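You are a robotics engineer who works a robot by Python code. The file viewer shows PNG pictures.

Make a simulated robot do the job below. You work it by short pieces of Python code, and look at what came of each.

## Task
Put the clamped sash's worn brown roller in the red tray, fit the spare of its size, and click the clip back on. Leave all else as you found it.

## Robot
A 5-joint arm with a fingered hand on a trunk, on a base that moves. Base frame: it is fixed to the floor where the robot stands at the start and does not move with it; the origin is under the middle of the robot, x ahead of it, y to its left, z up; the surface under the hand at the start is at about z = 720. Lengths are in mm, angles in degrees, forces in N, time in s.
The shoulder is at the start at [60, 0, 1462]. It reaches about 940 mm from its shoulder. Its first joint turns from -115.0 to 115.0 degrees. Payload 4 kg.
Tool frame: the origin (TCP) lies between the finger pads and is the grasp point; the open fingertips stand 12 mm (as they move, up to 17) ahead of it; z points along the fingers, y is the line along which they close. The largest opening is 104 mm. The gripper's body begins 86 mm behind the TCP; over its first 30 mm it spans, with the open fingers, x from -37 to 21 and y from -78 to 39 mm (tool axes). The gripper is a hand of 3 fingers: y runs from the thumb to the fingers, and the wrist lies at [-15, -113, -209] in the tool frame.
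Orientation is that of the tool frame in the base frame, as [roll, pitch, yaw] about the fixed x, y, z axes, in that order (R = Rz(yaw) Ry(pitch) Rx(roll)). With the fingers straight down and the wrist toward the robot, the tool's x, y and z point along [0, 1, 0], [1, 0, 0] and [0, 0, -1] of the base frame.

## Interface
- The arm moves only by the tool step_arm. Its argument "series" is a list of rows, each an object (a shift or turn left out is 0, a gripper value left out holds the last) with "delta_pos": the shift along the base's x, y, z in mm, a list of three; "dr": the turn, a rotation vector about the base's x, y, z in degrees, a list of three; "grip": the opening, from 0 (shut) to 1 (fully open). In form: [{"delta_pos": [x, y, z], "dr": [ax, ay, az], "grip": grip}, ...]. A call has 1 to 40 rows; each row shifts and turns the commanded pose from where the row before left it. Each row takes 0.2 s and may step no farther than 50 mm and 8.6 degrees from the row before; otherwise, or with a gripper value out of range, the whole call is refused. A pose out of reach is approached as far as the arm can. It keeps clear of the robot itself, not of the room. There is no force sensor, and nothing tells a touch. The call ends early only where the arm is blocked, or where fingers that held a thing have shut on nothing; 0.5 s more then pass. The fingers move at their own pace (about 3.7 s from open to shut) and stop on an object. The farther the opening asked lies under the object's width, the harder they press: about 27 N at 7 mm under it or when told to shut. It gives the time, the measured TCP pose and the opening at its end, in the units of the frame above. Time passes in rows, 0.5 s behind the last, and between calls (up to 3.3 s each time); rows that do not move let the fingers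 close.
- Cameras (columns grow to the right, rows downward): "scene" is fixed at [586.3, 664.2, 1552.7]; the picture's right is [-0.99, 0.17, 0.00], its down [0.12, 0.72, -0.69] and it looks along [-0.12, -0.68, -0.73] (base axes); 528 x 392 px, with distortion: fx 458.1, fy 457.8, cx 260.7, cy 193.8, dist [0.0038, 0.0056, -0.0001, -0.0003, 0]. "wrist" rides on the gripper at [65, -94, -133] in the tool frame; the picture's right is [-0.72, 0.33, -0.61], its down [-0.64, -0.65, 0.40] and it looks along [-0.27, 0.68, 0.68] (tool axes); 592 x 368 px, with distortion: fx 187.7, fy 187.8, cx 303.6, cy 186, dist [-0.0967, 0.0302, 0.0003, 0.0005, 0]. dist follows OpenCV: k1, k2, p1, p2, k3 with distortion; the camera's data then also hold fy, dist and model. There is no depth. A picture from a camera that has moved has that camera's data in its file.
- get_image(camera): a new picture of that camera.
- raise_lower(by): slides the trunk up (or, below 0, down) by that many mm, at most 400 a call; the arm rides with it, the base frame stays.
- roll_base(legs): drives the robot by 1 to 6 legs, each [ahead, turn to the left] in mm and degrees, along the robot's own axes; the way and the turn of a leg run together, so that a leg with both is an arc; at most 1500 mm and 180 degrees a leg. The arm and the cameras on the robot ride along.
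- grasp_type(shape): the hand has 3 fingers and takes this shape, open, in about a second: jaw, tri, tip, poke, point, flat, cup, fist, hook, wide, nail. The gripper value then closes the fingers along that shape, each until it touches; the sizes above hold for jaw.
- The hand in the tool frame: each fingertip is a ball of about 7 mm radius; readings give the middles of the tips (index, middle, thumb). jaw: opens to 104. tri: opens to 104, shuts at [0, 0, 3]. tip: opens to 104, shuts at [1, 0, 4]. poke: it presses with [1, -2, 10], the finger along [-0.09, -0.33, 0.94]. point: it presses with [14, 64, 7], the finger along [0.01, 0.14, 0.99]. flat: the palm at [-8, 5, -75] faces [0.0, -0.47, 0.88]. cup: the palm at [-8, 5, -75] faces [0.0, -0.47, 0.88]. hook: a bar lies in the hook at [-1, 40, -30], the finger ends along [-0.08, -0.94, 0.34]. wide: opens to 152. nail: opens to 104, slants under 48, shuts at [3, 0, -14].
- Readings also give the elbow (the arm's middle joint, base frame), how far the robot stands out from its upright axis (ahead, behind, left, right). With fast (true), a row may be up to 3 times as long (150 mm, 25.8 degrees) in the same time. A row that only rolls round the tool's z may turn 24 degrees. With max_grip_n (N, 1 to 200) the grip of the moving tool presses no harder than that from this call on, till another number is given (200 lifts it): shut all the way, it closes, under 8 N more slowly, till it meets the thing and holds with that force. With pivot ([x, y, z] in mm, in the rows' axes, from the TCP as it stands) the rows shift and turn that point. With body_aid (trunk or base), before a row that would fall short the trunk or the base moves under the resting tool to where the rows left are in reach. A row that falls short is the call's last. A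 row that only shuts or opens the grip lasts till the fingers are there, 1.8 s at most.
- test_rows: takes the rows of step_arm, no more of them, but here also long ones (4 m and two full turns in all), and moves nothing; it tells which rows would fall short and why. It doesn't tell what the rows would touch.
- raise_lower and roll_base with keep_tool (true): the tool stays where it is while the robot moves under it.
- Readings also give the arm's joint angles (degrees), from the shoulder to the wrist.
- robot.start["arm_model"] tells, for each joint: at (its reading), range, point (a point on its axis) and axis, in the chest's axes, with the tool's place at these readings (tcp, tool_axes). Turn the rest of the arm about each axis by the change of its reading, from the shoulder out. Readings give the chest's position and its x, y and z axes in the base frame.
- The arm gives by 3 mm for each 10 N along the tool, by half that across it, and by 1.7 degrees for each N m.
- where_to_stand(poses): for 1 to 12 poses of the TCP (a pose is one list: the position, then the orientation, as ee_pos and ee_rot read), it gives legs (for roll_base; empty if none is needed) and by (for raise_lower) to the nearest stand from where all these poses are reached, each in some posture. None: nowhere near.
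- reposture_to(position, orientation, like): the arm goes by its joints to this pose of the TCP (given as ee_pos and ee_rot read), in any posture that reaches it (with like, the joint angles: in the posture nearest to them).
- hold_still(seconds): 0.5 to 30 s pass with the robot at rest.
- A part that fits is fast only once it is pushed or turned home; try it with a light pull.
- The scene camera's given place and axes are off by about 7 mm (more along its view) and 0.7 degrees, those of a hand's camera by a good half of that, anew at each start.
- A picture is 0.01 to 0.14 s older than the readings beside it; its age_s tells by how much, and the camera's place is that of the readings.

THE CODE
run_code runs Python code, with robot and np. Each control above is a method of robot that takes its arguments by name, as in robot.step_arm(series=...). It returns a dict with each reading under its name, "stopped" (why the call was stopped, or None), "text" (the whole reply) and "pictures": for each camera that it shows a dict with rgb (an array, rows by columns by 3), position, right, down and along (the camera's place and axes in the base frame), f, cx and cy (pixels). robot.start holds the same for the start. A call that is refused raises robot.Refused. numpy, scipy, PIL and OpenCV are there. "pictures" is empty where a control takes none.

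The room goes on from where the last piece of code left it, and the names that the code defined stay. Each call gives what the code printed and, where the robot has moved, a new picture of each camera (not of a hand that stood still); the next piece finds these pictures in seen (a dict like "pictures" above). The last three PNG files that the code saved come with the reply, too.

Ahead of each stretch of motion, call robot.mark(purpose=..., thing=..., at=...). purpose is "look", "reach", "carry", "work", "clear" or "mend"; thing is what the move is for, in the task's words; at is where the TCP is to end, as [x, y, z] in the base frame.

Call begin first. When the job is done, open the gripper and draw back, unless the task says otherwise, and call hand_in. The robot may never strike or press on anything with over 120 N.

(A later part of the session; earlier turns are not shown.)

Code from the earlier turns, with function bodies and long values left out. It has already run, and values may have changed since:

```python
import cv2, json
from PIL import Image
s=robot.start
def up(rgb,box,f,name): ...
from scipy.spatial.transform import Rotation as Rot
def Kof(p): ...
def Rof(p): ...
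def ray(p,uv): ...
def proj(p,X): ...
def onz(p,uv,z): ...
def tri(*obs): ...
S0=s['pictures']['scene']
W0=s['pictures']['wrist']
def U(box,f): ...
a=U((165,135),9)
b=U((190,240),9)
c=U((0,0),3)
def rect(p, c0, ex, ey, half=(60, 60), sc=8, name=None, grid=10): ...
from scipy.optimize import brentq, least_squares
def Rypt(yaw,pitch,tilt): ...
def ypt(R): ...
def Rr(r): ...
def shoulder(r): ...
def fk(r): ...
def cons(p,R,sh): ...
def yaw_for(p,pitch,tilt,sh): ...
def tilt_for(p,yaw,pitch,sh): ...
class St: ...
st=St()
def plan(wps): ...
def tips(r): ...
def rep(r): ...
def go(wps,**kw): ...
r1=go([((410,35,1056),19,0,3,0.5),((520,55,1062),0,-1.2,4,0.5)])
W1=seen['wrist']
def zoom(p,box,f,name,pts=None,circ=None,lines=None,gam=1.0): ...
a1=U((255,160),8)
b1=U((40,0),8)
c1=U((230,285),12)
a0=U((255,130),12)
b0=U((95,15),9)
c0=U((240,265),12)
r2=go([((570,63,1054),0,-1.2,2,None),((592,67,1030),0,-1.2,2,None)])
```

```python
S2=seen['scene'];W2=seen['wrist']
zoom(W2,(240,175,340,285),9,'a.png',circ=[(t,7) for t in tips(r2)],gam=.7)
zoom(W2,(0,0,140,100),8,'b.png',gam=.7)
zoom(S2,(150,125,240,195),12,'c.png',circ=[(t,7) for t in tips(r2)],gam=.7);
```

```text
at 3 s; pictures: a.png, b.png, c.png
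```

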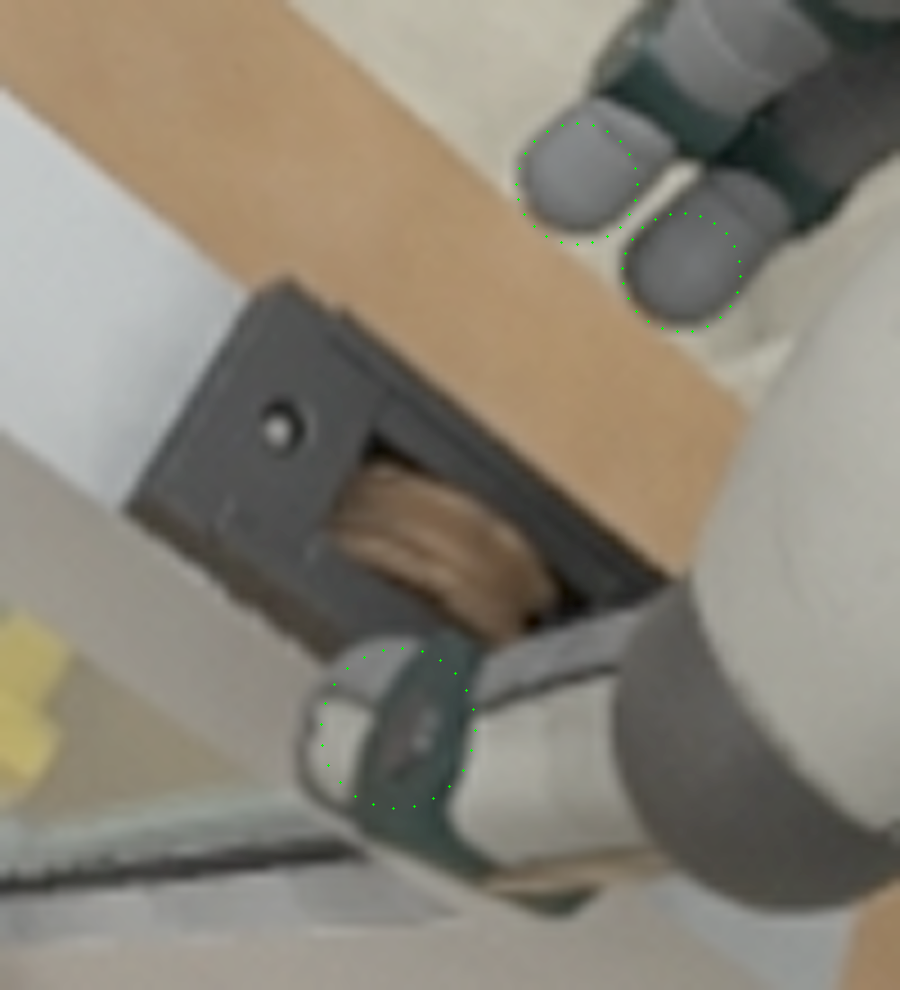

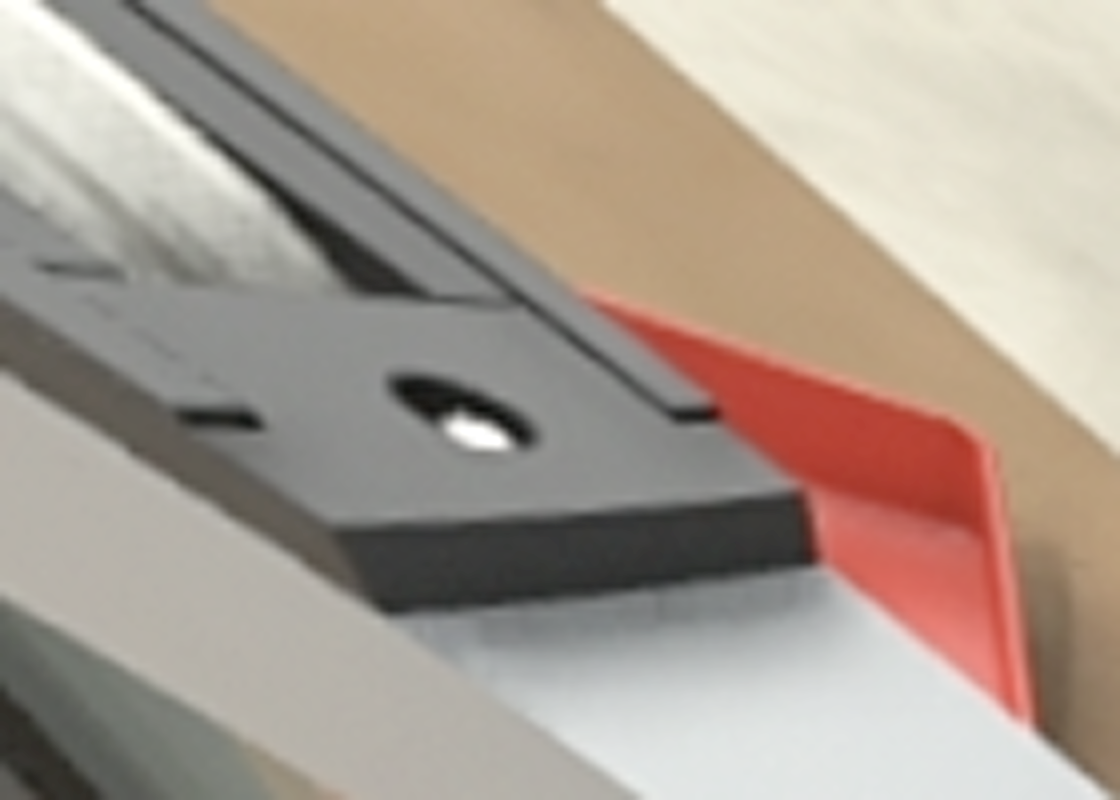

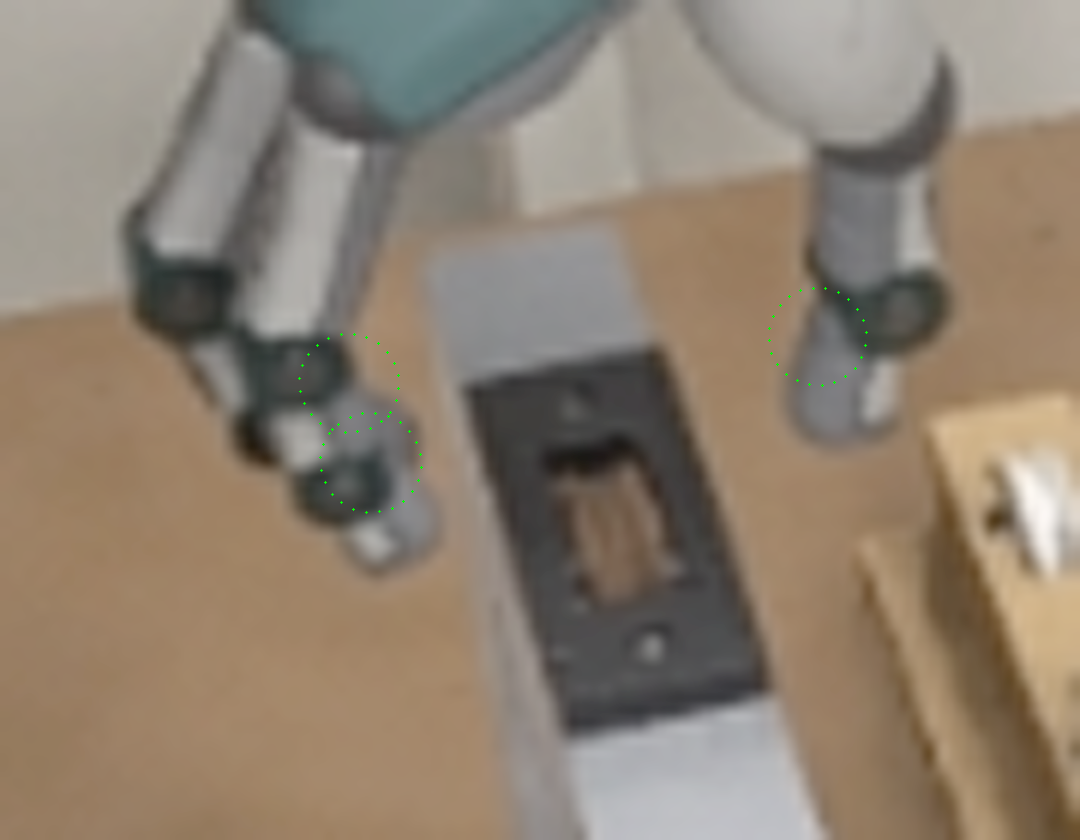

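```python
a2=U((240,175),9);b2=U((0,0),8);c2=U((150,125),12)
VIEWS={'W0':W0,'W1':W1,'W2':W2}; RD={'W0':s,'W1':r1,'W2':r2}
PAR=dict(x=(591,20),y=(55,20),z=(1000,20),yaw=(7.4,2),L=(72,5),Wd=(30,3),D=(260,20),T=(6,2),H=(27,3),
 bx=(500,30),by=(-150,30),bz=(755,20),byaw=(7.4,5),bL=(140,10),bW=(30,5),s1x=(536,30),s1y=(30,30),s2x=(496,30),s2y=(330,30),sz=(728,10))
for k in 'xyz':
    PAR['sp'+k]=(0,7 if k!='z' else 12);PAR['sr'+k]=(0,.7);PAR['wp'+k]=(0,3);PAR['wr'+k]=(0,.4)
def addview(n):
    for k in 'xyz': PAR[n+'p'+k]=(0,.5);PAR[n+'r'+k]=(0,.12)
for n in VIEWS: addview(n)
def v3(P,n): return np.array([P[n+k] for k in 'xyz'])
def fr(x,y,z,yaw):
    c_,s_=np.cos(np.radians(yaw)),np.sin(np.radians(yaw))
    return lambda n,u,h: np.array([x+n*c_-u*s_,y+n*s_+u*c_,z+h])
def SF(P): return fr(P['x'],P['y'],P['z'],P['yaw'])
def BF(P): return fr(P['bx'],P['by'],P['bz'],P['byaw'])
def cc(i,sn,su,bot=0): return lambda P:SF(P)(sn*P['Wd']/2,su*P['L']/2+(P['D'] if i==1 else 0),-bot*P['T'])
def hole(i,su): return lambda P:SF(P)(0,su*P['H']+(P['D'] if i==1 else 0),0)
def bc(sn,su): return lambda P:BF(P)(sn*P['bW']/2,su*P['bL']/2,0)
scr=lambda i:(lambda P:np.array([P['s%dx'%i],P['s%dy'%i],P['sz']]))
def tp(n,i): return lambda P:tips(RD[n])[i]+v3(P,n+'p')
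def mk(p,pos,R):
    q=dict(p);q['position']=pos;q['right'],q['down'],q['along']=R.T;return q
def rv(v): return Rot.from_rotvec(v,degrees=True).as_matrix()
def corr(p,P,pre):
    R=Rof(p);return mk(p,np.array(p['position'])+R@v3(P,pre+'p'),R@rv(v3(P,pre+'r')))
def cam(n,P):
    if n=='S': return corr(S0,P,'s')
    q=corr(VIEWS[n],P,'w');M=rv(v3(P,n+'r'));e=np.array(RD[n]['ee_pos'])
    return mk(q,e+v3(P,n+'p')+M@(q['position']-e),M@Rof(q))
OBS=[('S',a(210,198),cc(2,1,-1),.4),('S',a(362,171),cc(2,-1,-1),.4),('S',a(443,428),cc(2,-1,1,1),.5),('S',a(292,463),cc(2,1,1,1),.5),
('S',b(287,256),cc(1,1,-1),.4),('S',b(471,208),cc(1,-1,-1),.4),('S',b(600,580),cc(1,-1,1),.5),('S',b(405,634),cc(1,1,1),.5),('S',b(408,658),cc(1,1,1,1),.5),
('S',b(393,270),hole(1,-1),.3),('S',b(484,558),hole(1,1),.3),('S',b(425,30),scr(1),.6),('S',(279,366),scr(2),1),
('S',a(562,222),bc(1,-1),.5),('S',a(669,204),bc(-1,-1),.5),('S',a(809,545),bc(-1,1),.5),('S',a(697,568),bc(1,1),.5),
('S',c2(388,520),tp('W2',0),.5),('S',c2(838,395),tp('W2',2),.5),
('W0',a0(190,205),cc(2,-1,1),.7),('W0',a0(512,494),cc(2,-1,-1,1),.6),('W0',b0(444,262),cc(1,-1,1),.5),('W0',b0(812,606),cc(1,-1,-1,1),.5),('W0',b0(893,572),cc(1,1,-1),.6),
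('W0',c(663,756),scr(1),.6),('W0',c(232,535),scr(2),.6),('W0',c0(848,572),bc(-1,-1),.5),('W0',c0(835,425),bc(1,-1),.5),
('W1',a1(108,245),cc(2,-1,1),.5),('W1',a1(203,119),cc(2,1,1),.5),('W1',a1(440,500),cc(2,-1,-1),.5),('W1',a1(201,205),hole(2,1),.3),
('W1',b1(108,46),cc(1,-1,1),.5),('W1',b1(812,632),cc(1,-1,-1),.4),('W1',b1(1003,572),cc(1,1,-1),.4),('W1',b1(815,671),cc(1,-1,-1,1),.4),('W1',b1(1000,611),cc(1,1,-1,1),.4),('W1',b1(402,156),hole(1,1),.4),('W1',b1(855,550),hole(1,-1),.4),
('W1',c1(205,436),bc(-1,1),.4),('W1',c1(292,250),bc(1,1),.4),('W1',c1(876,556),bc(1,-1),.4),('W1',c1(822,742),bc(-1,-1),.4),('W1',(220.6,263),scr(1),1),('W1',(86.5,175),scr(2),1),
('W2',a2(125,505),cc(2,-1,1),.5),('W2',a2(285,273),cc(2,1,1),.5),('W2',a2(283,427),hole(2,1),.3),
('W2',b2(332,529),cc(1,-1,-1),.4),('W2',b2(806,489),cc(1,1,-1),.4),('W2',b2(385,613),cc(1,-1,-1,1),.4),('W2',b2(818,562),cc(1,1,-1,1),.4),('W2',b2(463,413),hole(1,-1),.4),
('W2',(207,297.5),scr(1),1),('W2',(21.5,196),scr(2),1),
('W2',a2(578,173),tp('W2',0),.6),('W2',a2(682,270),tp('W2',1),.6),('W1',a1(392,279),tp('W1',0),.6),('W1',a1(484,362),tp('W1',1),.6)]
def BA(show=True):
    global P
    keys=list(PAR);x0=np.array([PAR[k][0] for k in keys],float);sg=np.array([PAR[k][1] for k in keys],float)
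    def f(x):
        Q=dict(zip(keys,x));cams={n:cam(n,Q) for n in ['S']+list(VIEWS)}
        return np.concatenate([(proj(cams[n],F(Q))[0]-np.array(uv))/w for n,uv,F,w in OBS]+[(x-x0)/sg])
    so=least_squares(f,x0,loss='soft_l1',f_scale=2,x_scale=sg);P=dict(zip(keys,so.x));sd=np.sqrt(np.diag(np.linalg.inv(so.jac.T@so.jac)))
    if show:
        print(' '.join('%s=%.2f(%.2f)'%(k,P[k],e) for k,e in zip(keys,sd) if not k.startswith('W') or k=='Wd'))
        e=so.fun[:2*len(OBS)].reshape(-1,2);print('rms',np.sqrt((e**2).mean()),[(i,OBS[i][0],(e[i]*OBS[i][3]).round(1).tolist()) for i in range(len(OBS)) if abs(e[i]).max()>1.8])
BA()
```

```text
x=593.67(0.79) y=53.45(0.64) z=998.37(0.84) yaw=7.42(0.25) L=73.76(0.45) Wd=31.10(0.24) D=259.08(1.29) T=7.80(0.26) H=27.95(0.20) bx=499.78(1.51) by=-159.23(1.97) bz=762.98(2.10) byaw=7.59(0.34) bL=146.88(1.18) bW=31.50(0.64) s1x=534.76(1.53) s1y=25.07(1.42) s2x=495.42(1.69) s2y=322.65(1.82) sz=733.69(1.86) spx=-1.49(3.23) srx=0.95(0.18) wpx=-0.86(0.70) wrx=-0.34(0.19) spy=5.07(2.48) sry=0.00(0.23) wpy=-0.16(0.73) wry=0.06(0.19) spz=-8.53(4.33) srz=0.07(0.27) wpz=3.76(1.46) wrz=-0.53(0.18)
rms 0.9372116661872666 [(19, 'W0', [1.4, -0.6]), (28, 'W1', [1.4, -1.5]), (45, 'W2', [2.8, -1.0])]
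at 3 s; pictures: none, as the robot has not moved
```

```python
OFF=np.array([0.7,1.3,-0.6])
G=SF(P)(0,1,0.3)-OFF; T0=tilt_for(G,7.6,0,st.sh);print(G,T0)
robot.mark(purpose='reach',thing='clip over the worn brown roller',at=[float(x) for x in G.round()])
r3=go([(G+[0,2,14],0,T0,2,0.42),(G,0,T0,2,None)])
def clipw(F,u0=0,h=0):
    L,Wd,T=P['L']/2,P['Wd']/2,P['T']
    return [[F(n*Wd,u0+u*L,h+d) for n,u in[(1,1),(1,-1),(-1,-1),(-1,1),(1,1)]] for d in(0,-T)]
def snap(r,wbox=(245,175,345,285),sbox=(160,130,250,200),**kw):
    w=robot.get_image(camera='wrist')['pictures']['wrist'];sc_=robot.get_image(camera='scene')['pictures']['scene']
    r['W']=w;r['S']=sc_
    ci=[(t,7) for t in tips(r)]
    zoom(corr(w,P,'w'),wbox,9,'a.png',circ=ci,gam=.7,**kw);zoom(corr(sc_,P,'s'),sbox,12,'b.png',circ=ci,gam=.7,**kw)
snap(r3,lines=clipw(SF(P)))
```

```text
[592.84321568  53.14036381 999.26581408] -2.4527005022357256
# 2 stopped None t 4.4 pos [593.4, 52.9, 999.0] ypt [ 7.5 -0.  -2.4] w 43.2
  cmd [592.8  53.1 999.3] [ 7.6  -0.   -2.45] fk [593.2  54.  998. ] tips [[5.8, 28.3, 4.1], [-10.3, 29.6, 4.1], [-0.2, -30.2, 2.8]] q [-4.4, 68.5, 0.0, 102.4, 0.0, -27.9, -3.9] chest [0.6, 0.5, 1462.5] [-0.7, 2.4, -0.0]
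at 4 s; pictures: scene, wrist, a.png, b.png
```

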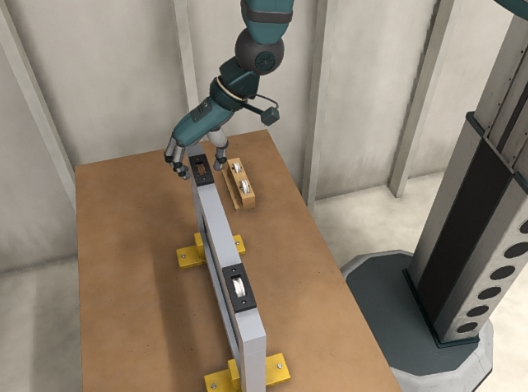

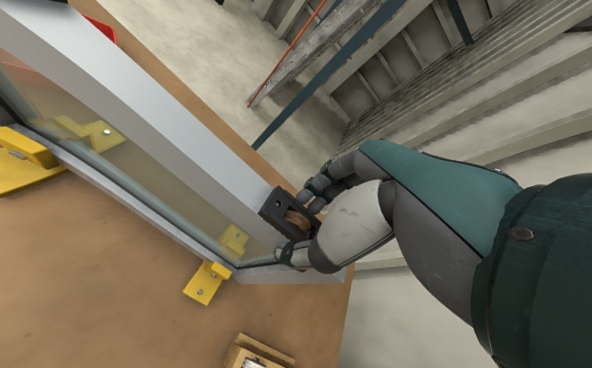

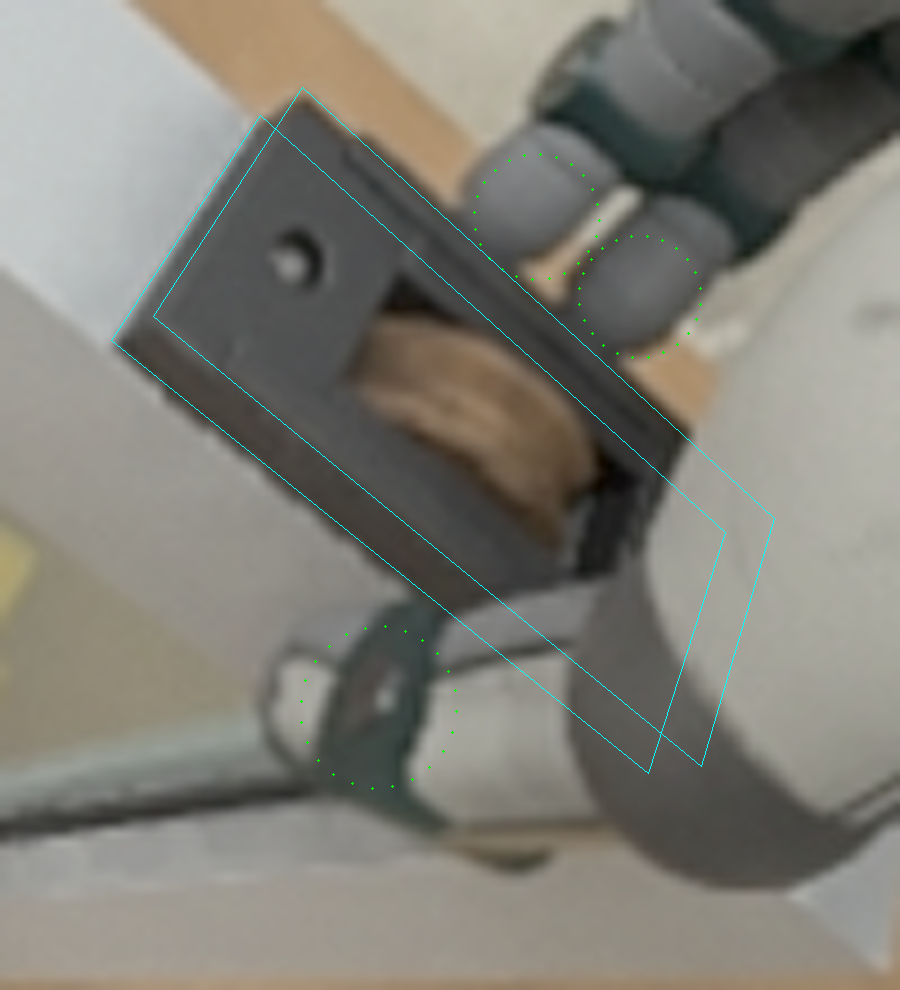

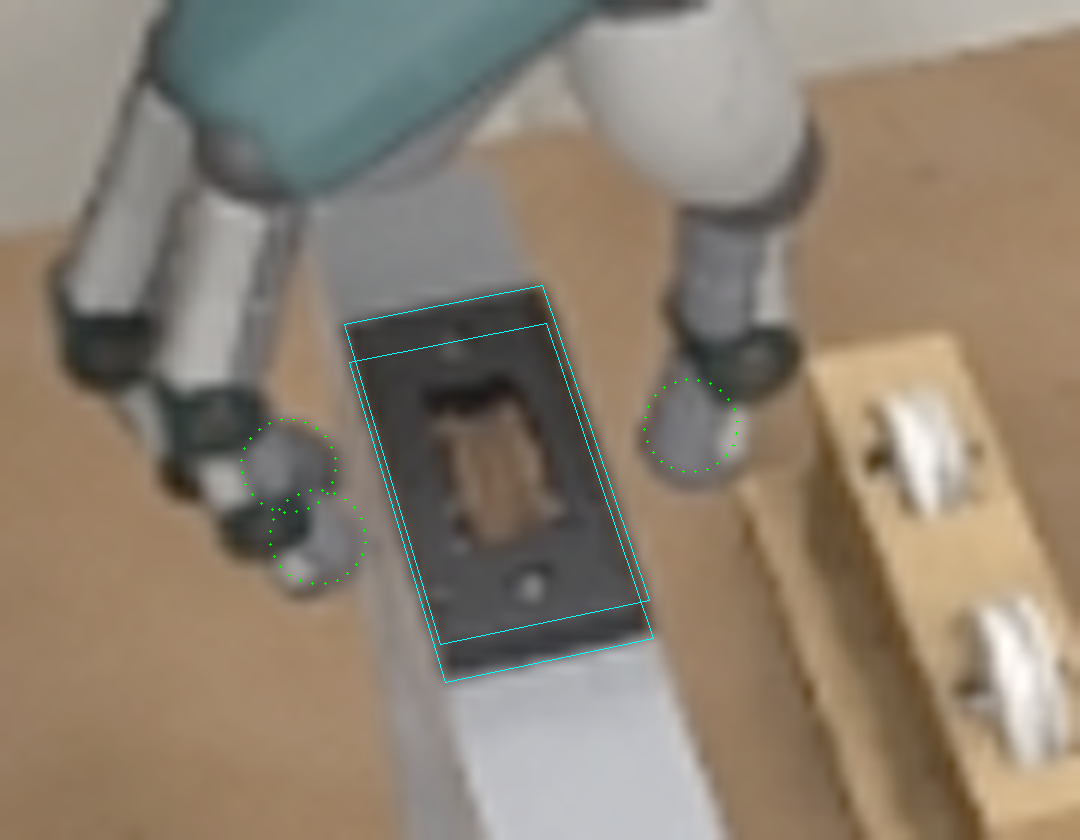

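```python
r4=go([(G,0,T0,1,0.2)])
snap(r4,lines=clipw(SF(P)))
```

```text
# 3 stopped None t 5.7 pos [593.5, 53.1, 999.0] ypt [ 7.5 -0.  -2.4] w 26.2
  cmd [592.8  53.1 999.3] [ 7.6  -0.   -2.45] fk [593.5  54.  998.1] tips [[5.7, 20.3, 2.1], [-11.4, 21.4, 4.1], [-0.1, -21.1, 3.5]] q [-4.4, 68.5, 0.0, 102.4, 0.0, -28.0, -3.9] chest [0.6, 0.5, 1462.5] [-0.7, 2.4, -0.0]
at 6 s; pictures: scene, wrist, a.png, b.png
```

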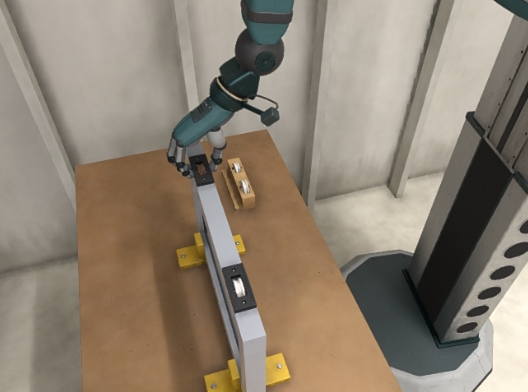

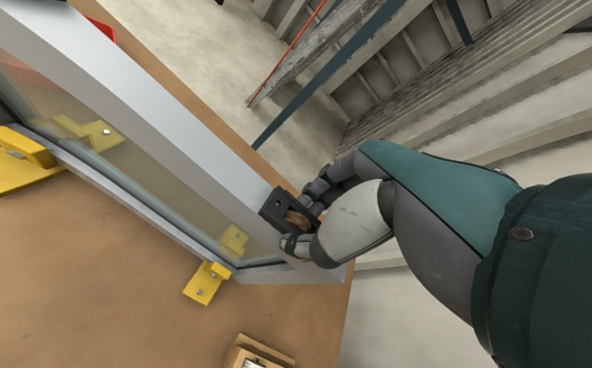

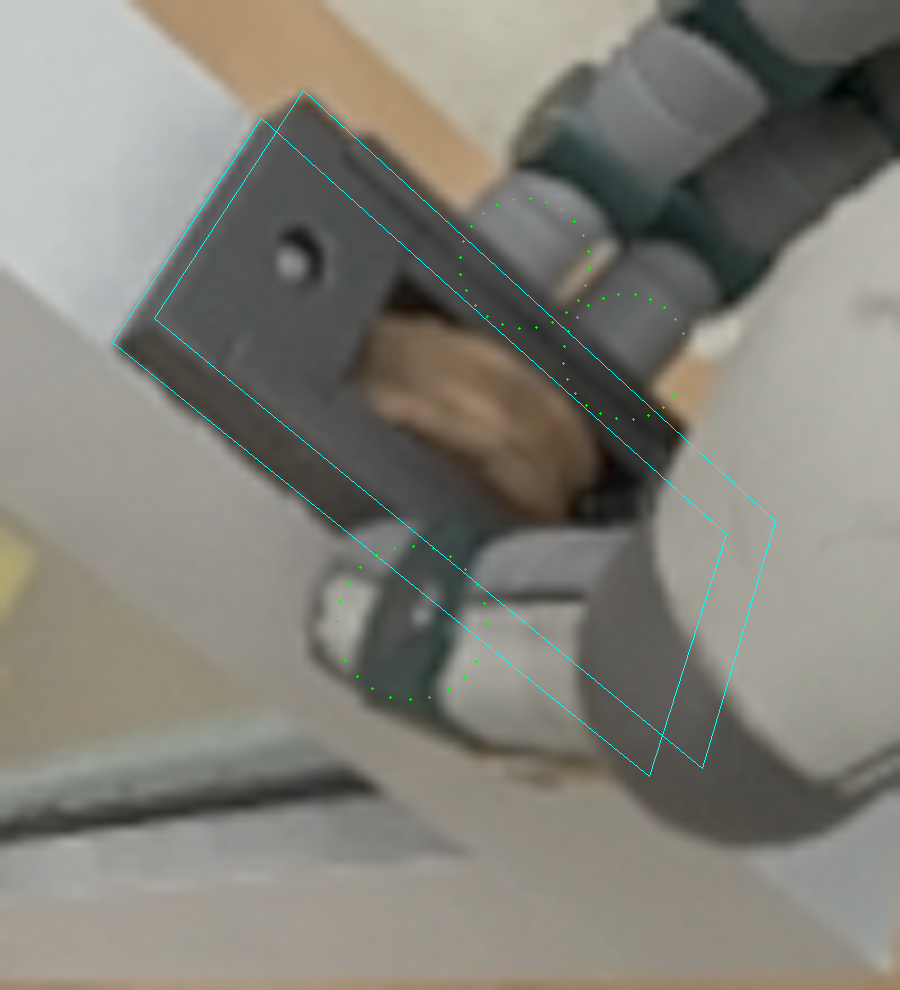

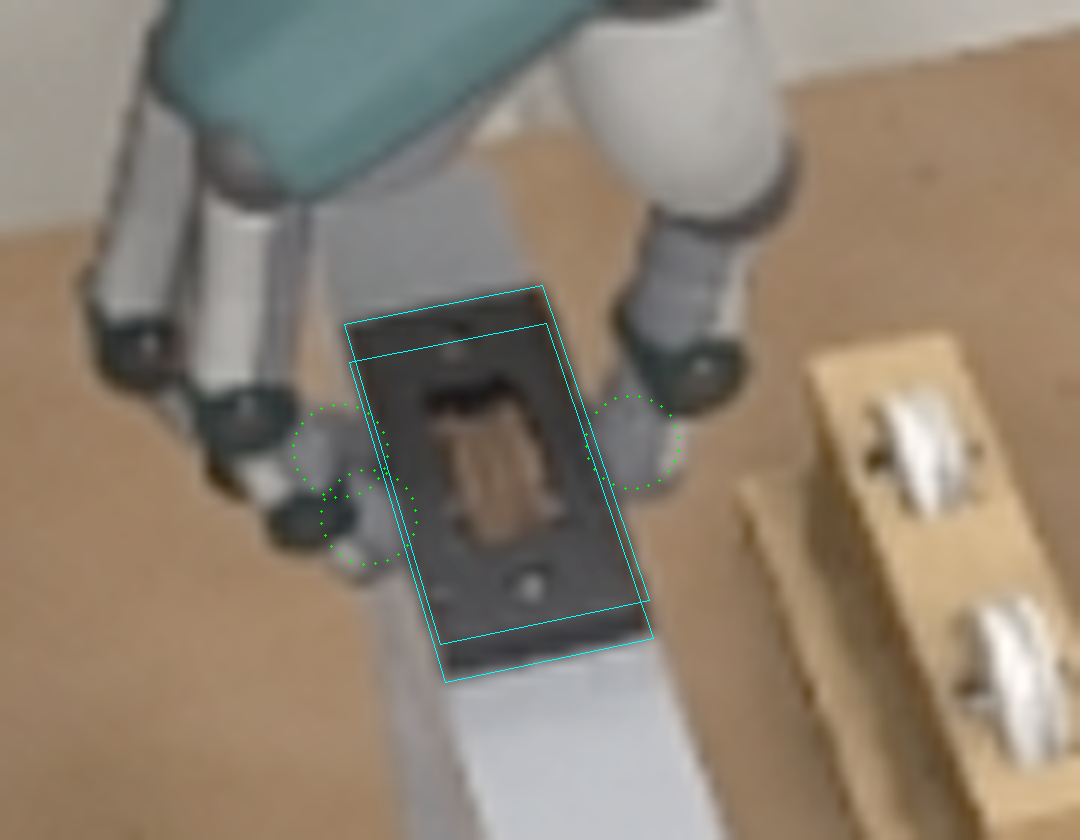

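```python
robot.mark(purpose='work',thing='clip (pull it off its pins)',at=[float(x) for x in (G+[0,0,24]).round()])
r5=go([(G+[0,0,12],0,T0,6,None),(G+[0,0,24],0,T0,2,None)])
snap(r5,lines=clipw(SF(P),0,24))
```

```text
# 4 stopped None t 7.5 pos [592.0, 53.6, 1022.6] ypt [ 7.5 -0.  -2.4] w 26.3
  cmd [ 592.8   53.1 1023.3] [ 7.6  -0.   -2.45] fk [ 592.8   53.9 1023.4] tips [[7.1, 19.7, 3.6], [-11.4, 21.4, 4.1], [-0.1, -21.2, 2.6]] q [-4.4, 64.4, 0.0, 105.4, 0.0, -26.9, -3.9] chest [0.4, 0.5, 1462.5] [-0.7, 2.4, -0.0]
at 8 s; pictures: scene, wrist, a.png, b.png
```

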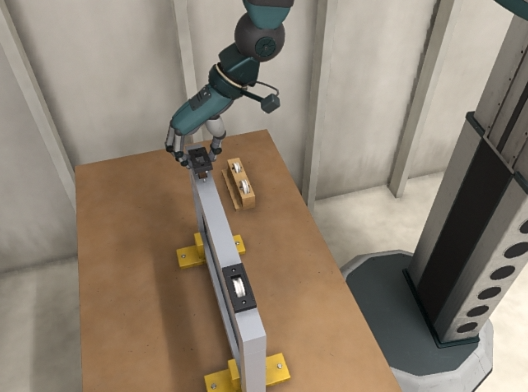

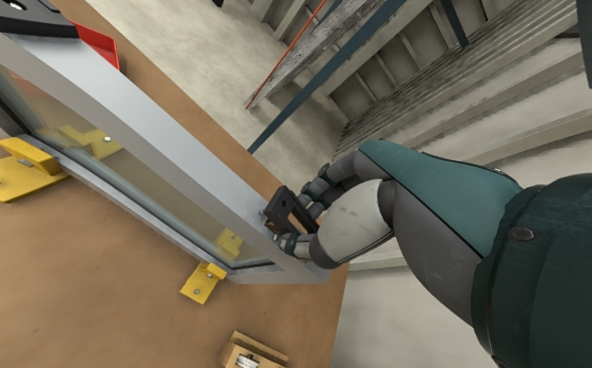

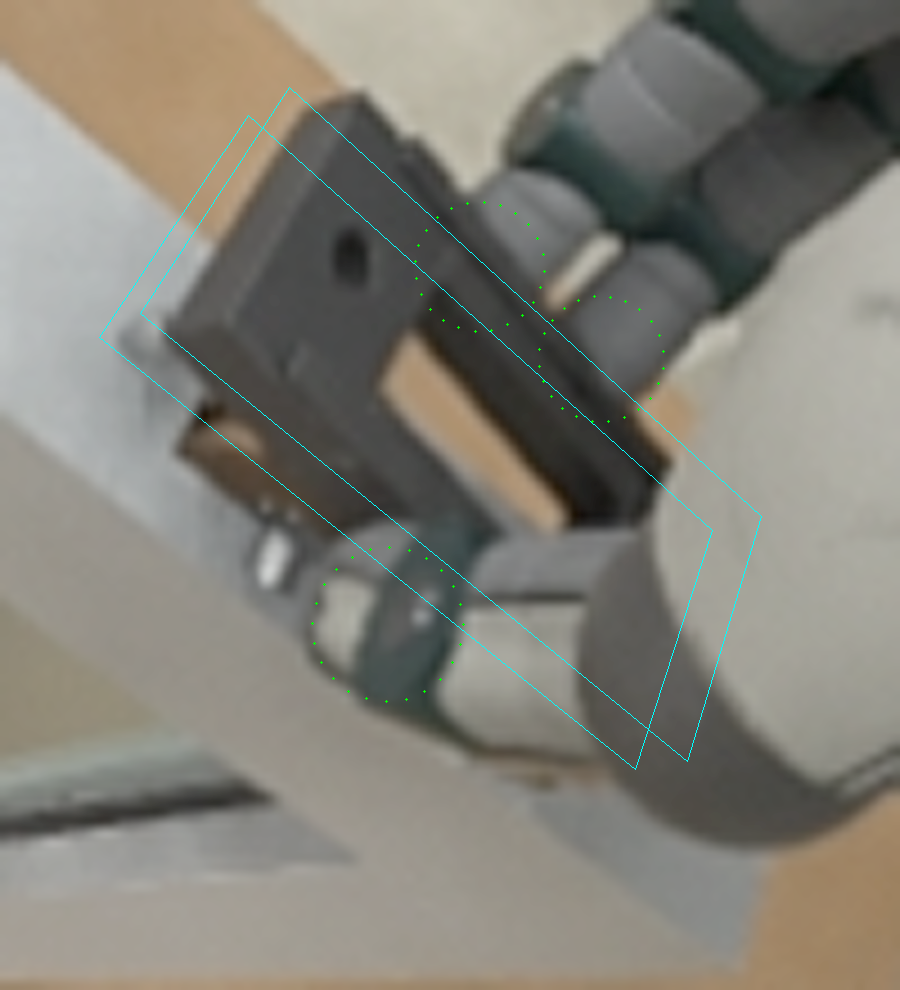

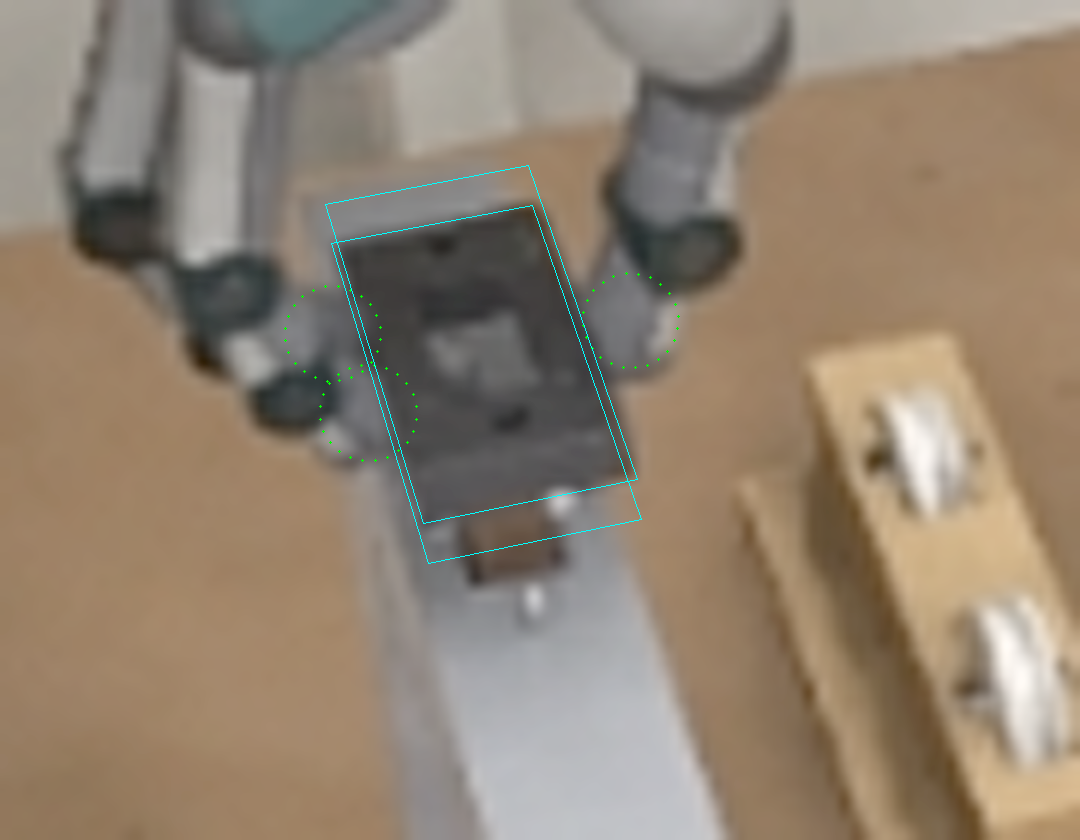

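```python
wa=U((245,175),9);sb=U((160,130),12)
def fitclip(r,wobs,sobs,x0):
    cw=corr(r['W'],P,'w');cs=corr(r['S'],P,'s');L,Wd,T,H=P['L']/2,P['Wd']/2,P['T'],P['H']
    def pt(k): return np.array([0,k[1]*H,0]) if k[0]=='h' else np.array([k[0]*Wd,k[1]*L,-k[2]*T])
    def f(x):
        M=Rot.from_euler('ZYX',[x[3],-x[4],x[5]],degrees=True).as_matrix()
        return np.concatenate([proj(cw,x[:3]+M@pt(k))[0]-uv for k,uv in wobs]+[proj(cs,x[:3]+M@pt(k))[0]-uv for k,uv in sobs])
    so=least_squares(f,x0);print('clip top centre',so.x[:3].round(1),'ypt',so.x[3:].round(1),'res',so.fun.round(1));return so.x
x=fitclip(r5,[((1,1,0),wa(358,90)),((-1,1,0),wa(218,322)),((-1,1,1),wa(165,340)),((1,1,1),wa(305,115)),(('h',1),wa(351,257))],
 [((1,-1,0),sb(335,247)),((-1,-1,0),sb(533,205)),((1,1,1),sb(425,522)),((-1,1,1),sb(637,477)),(('h',1),sb(510,418)),(('h',-1),sb(441,246))],[593,53,1022,7.5,0,10])
print(tips(r5).round(1))
```

```text
clip top centre [ 594.1   49.8 1020.8] ypt [ 7.4 -1.7 13. ] res [-0.   0.3  0.2 -0.1 -0.5 -0.6 -0.4 -0.5 -0.3  1.  -0.3 -0.2 -0.1 -0.3
 -0.4 -0.4 -0.4 -0.7 -0.3 -0.1  0.1  0.2]
[[ 610.6   63.1 1018.7]
 [ 614.7   44.9 1019. ]
 [ 571.    50.6 1020. ]]
at 8 s; pictures: none, as the robot has not moved
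```

```python
F=SF(P)
Pk=F(-0.5,84,0.5)-OFF; Tk=tilt_for(Pk,7.5+8.0,0,st.sh);print(Pk,Tk)
robot.mark(purpose='carry',thing='clip (lay it on the sash edge)',at=[float(x) for x in Pk.round()])
r6=go([(F(0,8,34)-OFF,0,T0,1,None),(F(0,70,34)-OFF,0,Tk,3,None),(Pk+[0,0,16],0,Tk,2,None),(Pk,0,Tk,5,None)])
snap(r6,sbox=(165,155,255,225))
```

```text
[581.6223893  135.3799106  999.46581408] -1.7814013895073333
# 5 stopped None t 10.1 pos [581.6, 133.7, 1000.0] ypt [15.51  0.3  -1.8 ] w 26.6
  cmd [581.6 135.4 999.5] [15.5  -0.   -1.78] fk [582.2 135.3 999.6] tips [[7.1, 19.7, 3.6], [-11.2, 20.2, 2.6], [0.7, -21.5, 2.7]] q [-13.1, 68.5, 0.0, 102.0, 0.0, -27.8, -3.0] chest [0.3, 0.5, 1462.6] [-0.7, 2.4, -0.0]
at 10 s; pictures: scene, wrist, a.png, b.png
```

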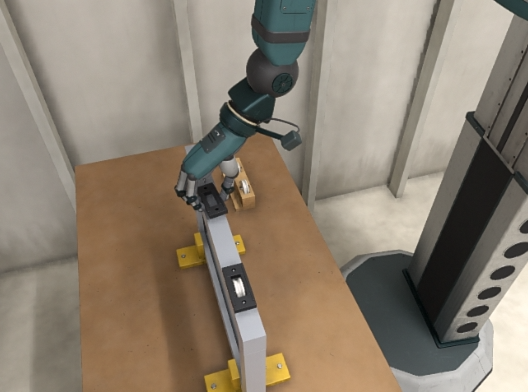

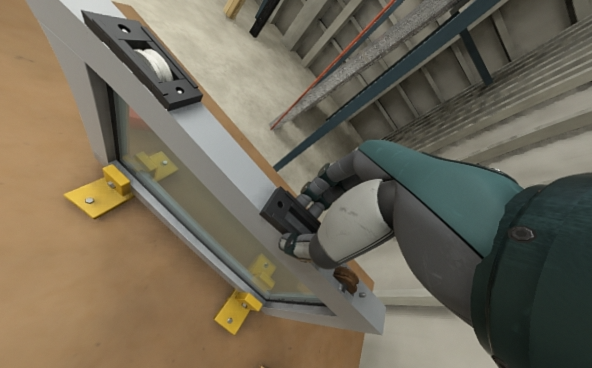

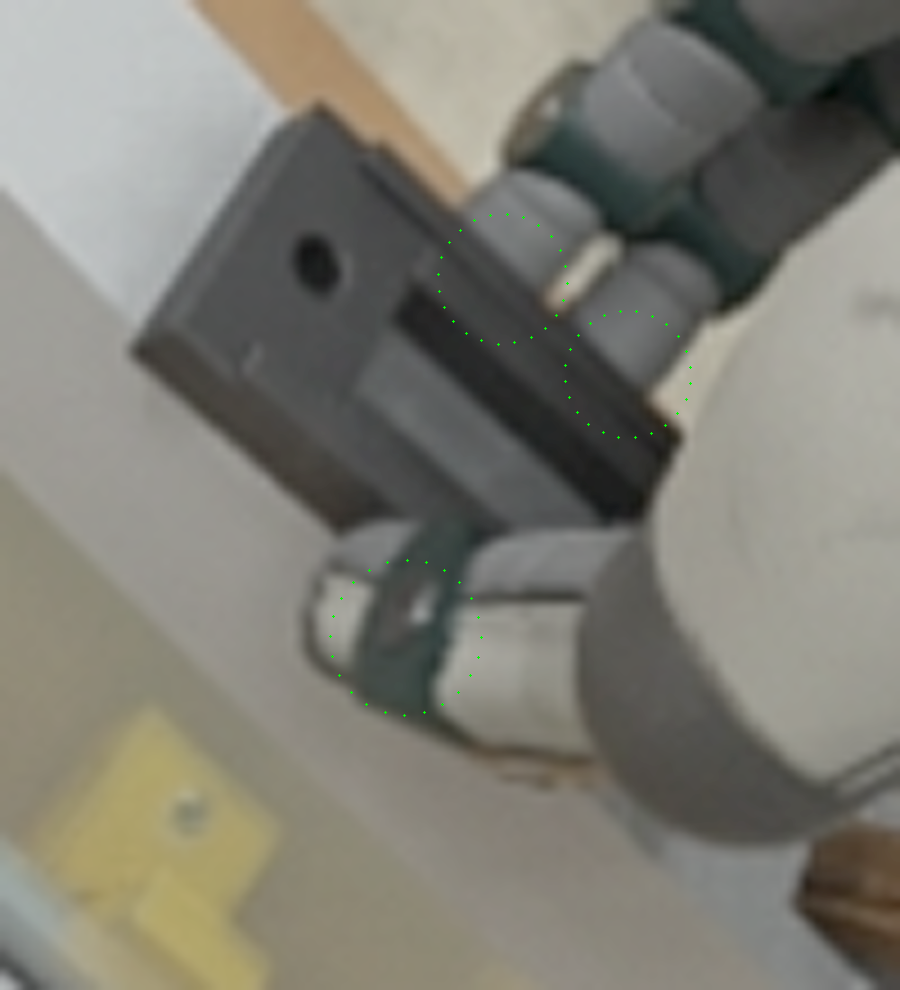

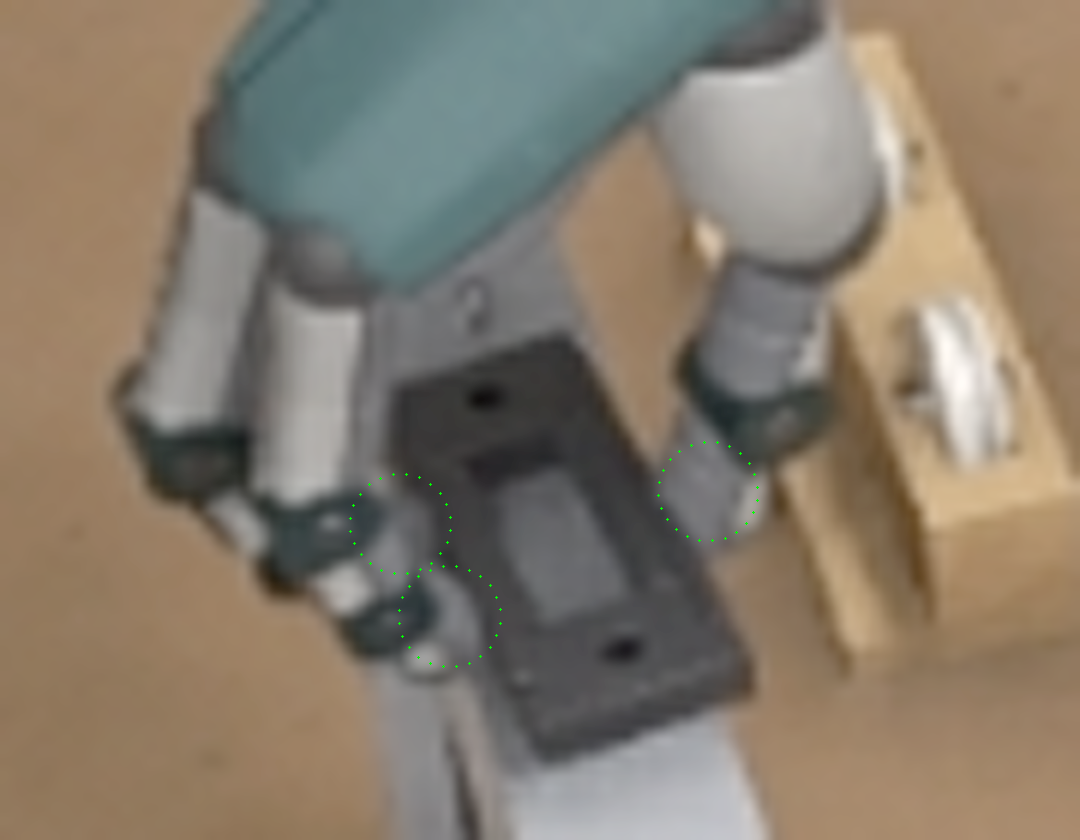

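```python
robot.mark(purpose='clear',thing='clip',at=[float(x) for x in (Pk+[0,0,30]).round()])
r7=go([(Pk,0,Tk,1,0.42),(Pk+[0,0,22],0,Tk,2,None),(F(0,55,40)-OFF,0,Tk,2,None)])
robot.mark(purpose='reach',thing='worn brown roller',at=[594,53,1003])
r8=robot.grasp_type(shape='tip');rep(r8)
snap(r8,wbox=(245,195,355,305),sbox=(165,145,255,225))
zoom(r6['W'],(320,250,390,315),14,'c.png',gam=.7);
```

```text
# 6 stopped None t 12.2 pos [586.5, 110.2, 1039.8] ypt [12.51  0.2  -1.6 ] w 43.9
  cmd [ 585.9  106.7 1039. ] [12.41 -0.   -1.78] fk [ 585.6  108.3 1038.8] tips [[5.6, 28.7, 3.9], [-10.8, 28.7, 3.2], [-0.4, -30.7, 2.6]] q [-10.2, 62.0, 0.0, 106.8, 0.0, -25.9, -2.9] chest [0.3, 0.5, 1462.5] [-0.7, 2.4, -0.0]
# 7 stopped None t 13.1 pos [586.6, 109.8, 1039.4] ypt [12.51  0.2  -1.8 ] w 98.9
  cmd [ 585.9  106.7 1039. ] [12.41 -0.   -1.78] fk [ 586.6  108.4 1039.1] tips [[0.1, 57.7, 2.8], [-8.7, -3.8, -45.1], [0.3, -58.6, 2.3]] q [-10.2, 62.0, 0.0, 106.7, 0.0, -25.9, -2.9] chest [0.4, 0.4, 1462.5] [-0.7, 2.4, -0.0]
at 13 s; pictures: scene, wrist, a.png, b.png, c.png
```

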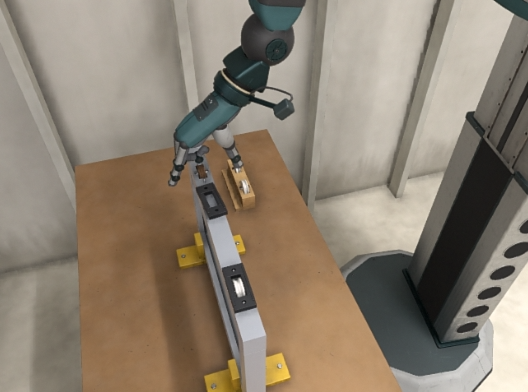

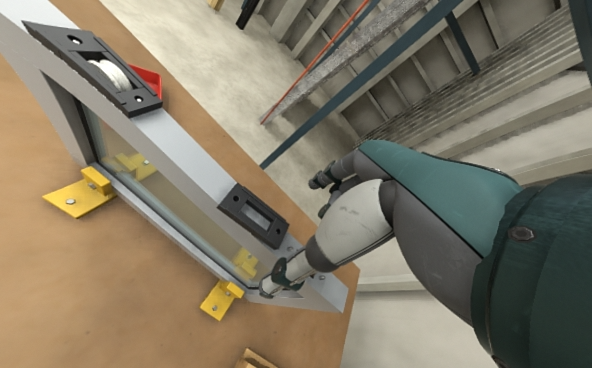

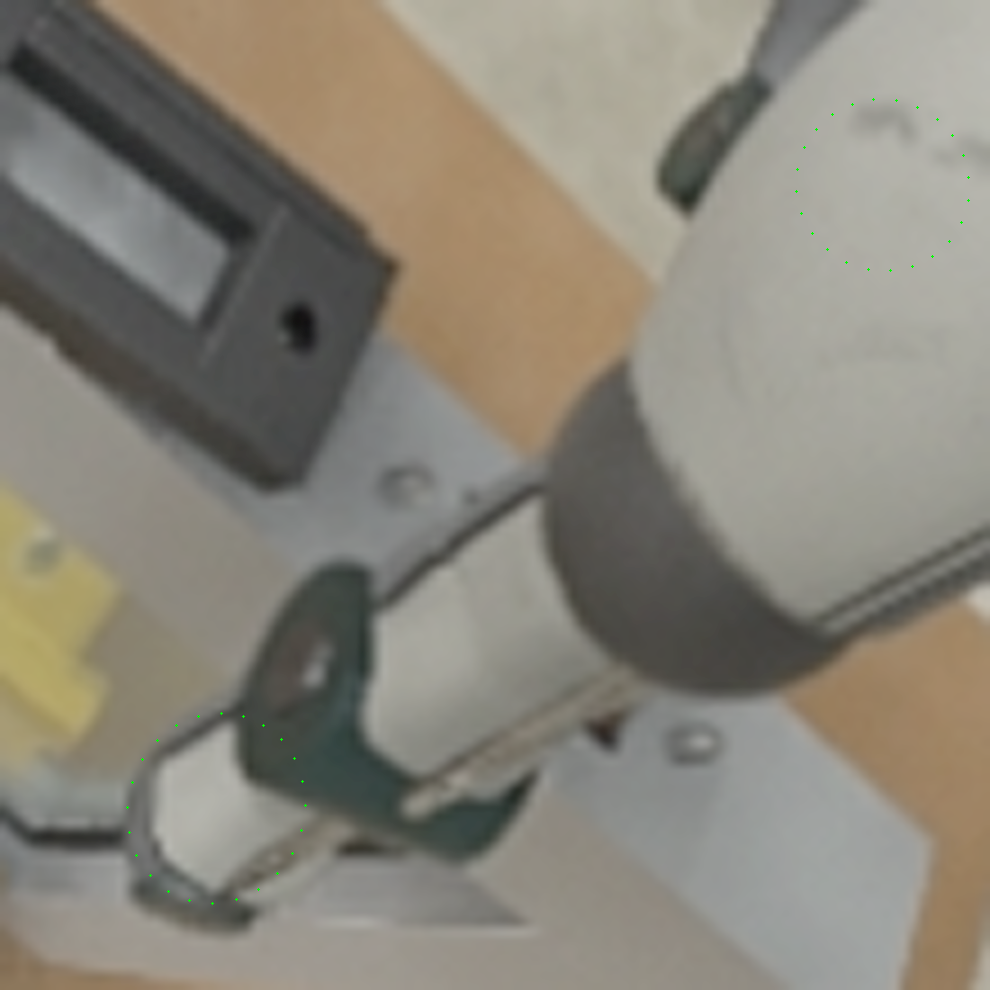

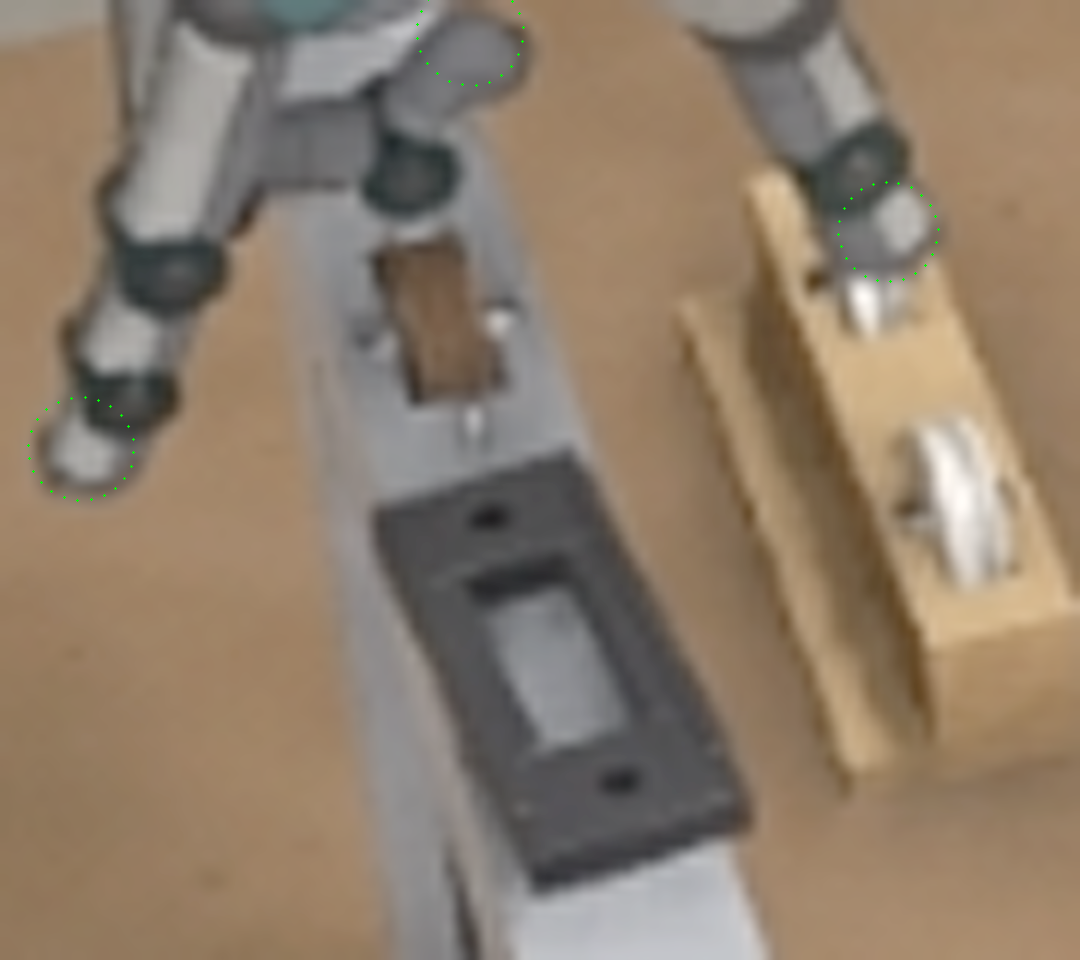

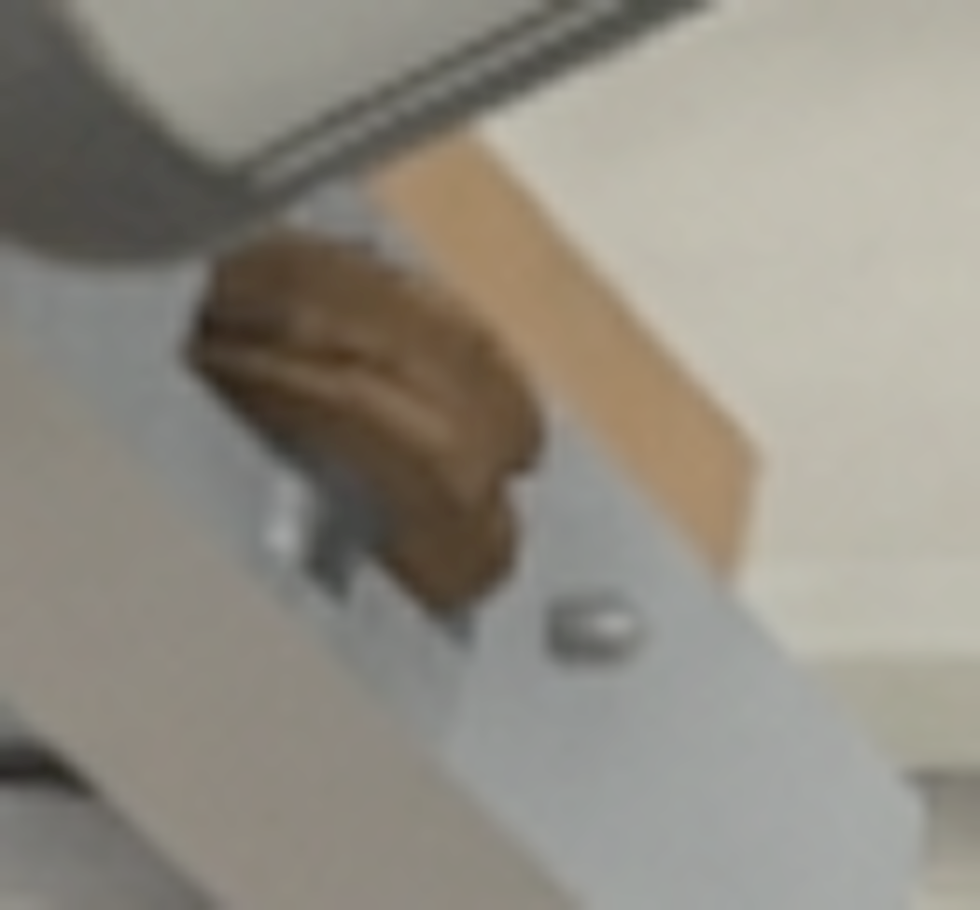

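```python
def wheel(F,u,h,R,w=6,ax=12):
    t=np.linspace(-.1,np.pi+.1,30)
    return [[F(n,u+R*np.cos(x),h+R*np.sin(x)) for x in t] for n in(-w,w)]+[[F(-ax,u,h),F(ax,u,h)]]
def uv_(yaw): 
    c_,s_=np.cos(np.radians(yaw)),np.sin(np.radians(yaw));return np.array([s_,-c_,0]),np.array([c_,s_,0])
F=SF(P);B=BF(P)
i1=rect(corr(r8['S'],P,'s'),F(0,0,-7.8),*uv_(P['yaw']),(45,22),10)
i2=rect(corr(r6['W'],P,'w'),F(0,0,-7.8),*uv_(P['yaw']),(45,22),10)
Image.fromarray(np.vstack([i1,i2])).save('a.png')
i1=rect(corr(r6['W'],P,'w'),F(-6,0,-7.8),uv_(P['yaw'])[0],(0,0,1),(40,22),10)
i2=rect(cam('W1',P),F(-6,P['D'],-7.8),uv_(P['yaw'])[0],(0,0,1),(40,22),10)
Image.fromarray(np.vstack([i1,i2])).save('b.png')
i1=rect(cam('S',P),B(0,0,0),*uv_(P['byaw']),(80,25),7)
i2=rect(cam('W1',P),B(0,0,0),*uv_(P['byaw']),(80,25),7)
Image.fromarray(np.vstack([i1,i2])).save('c.png')
```

```text
at 13 s; pictures: a.png, b.png, c.png
```

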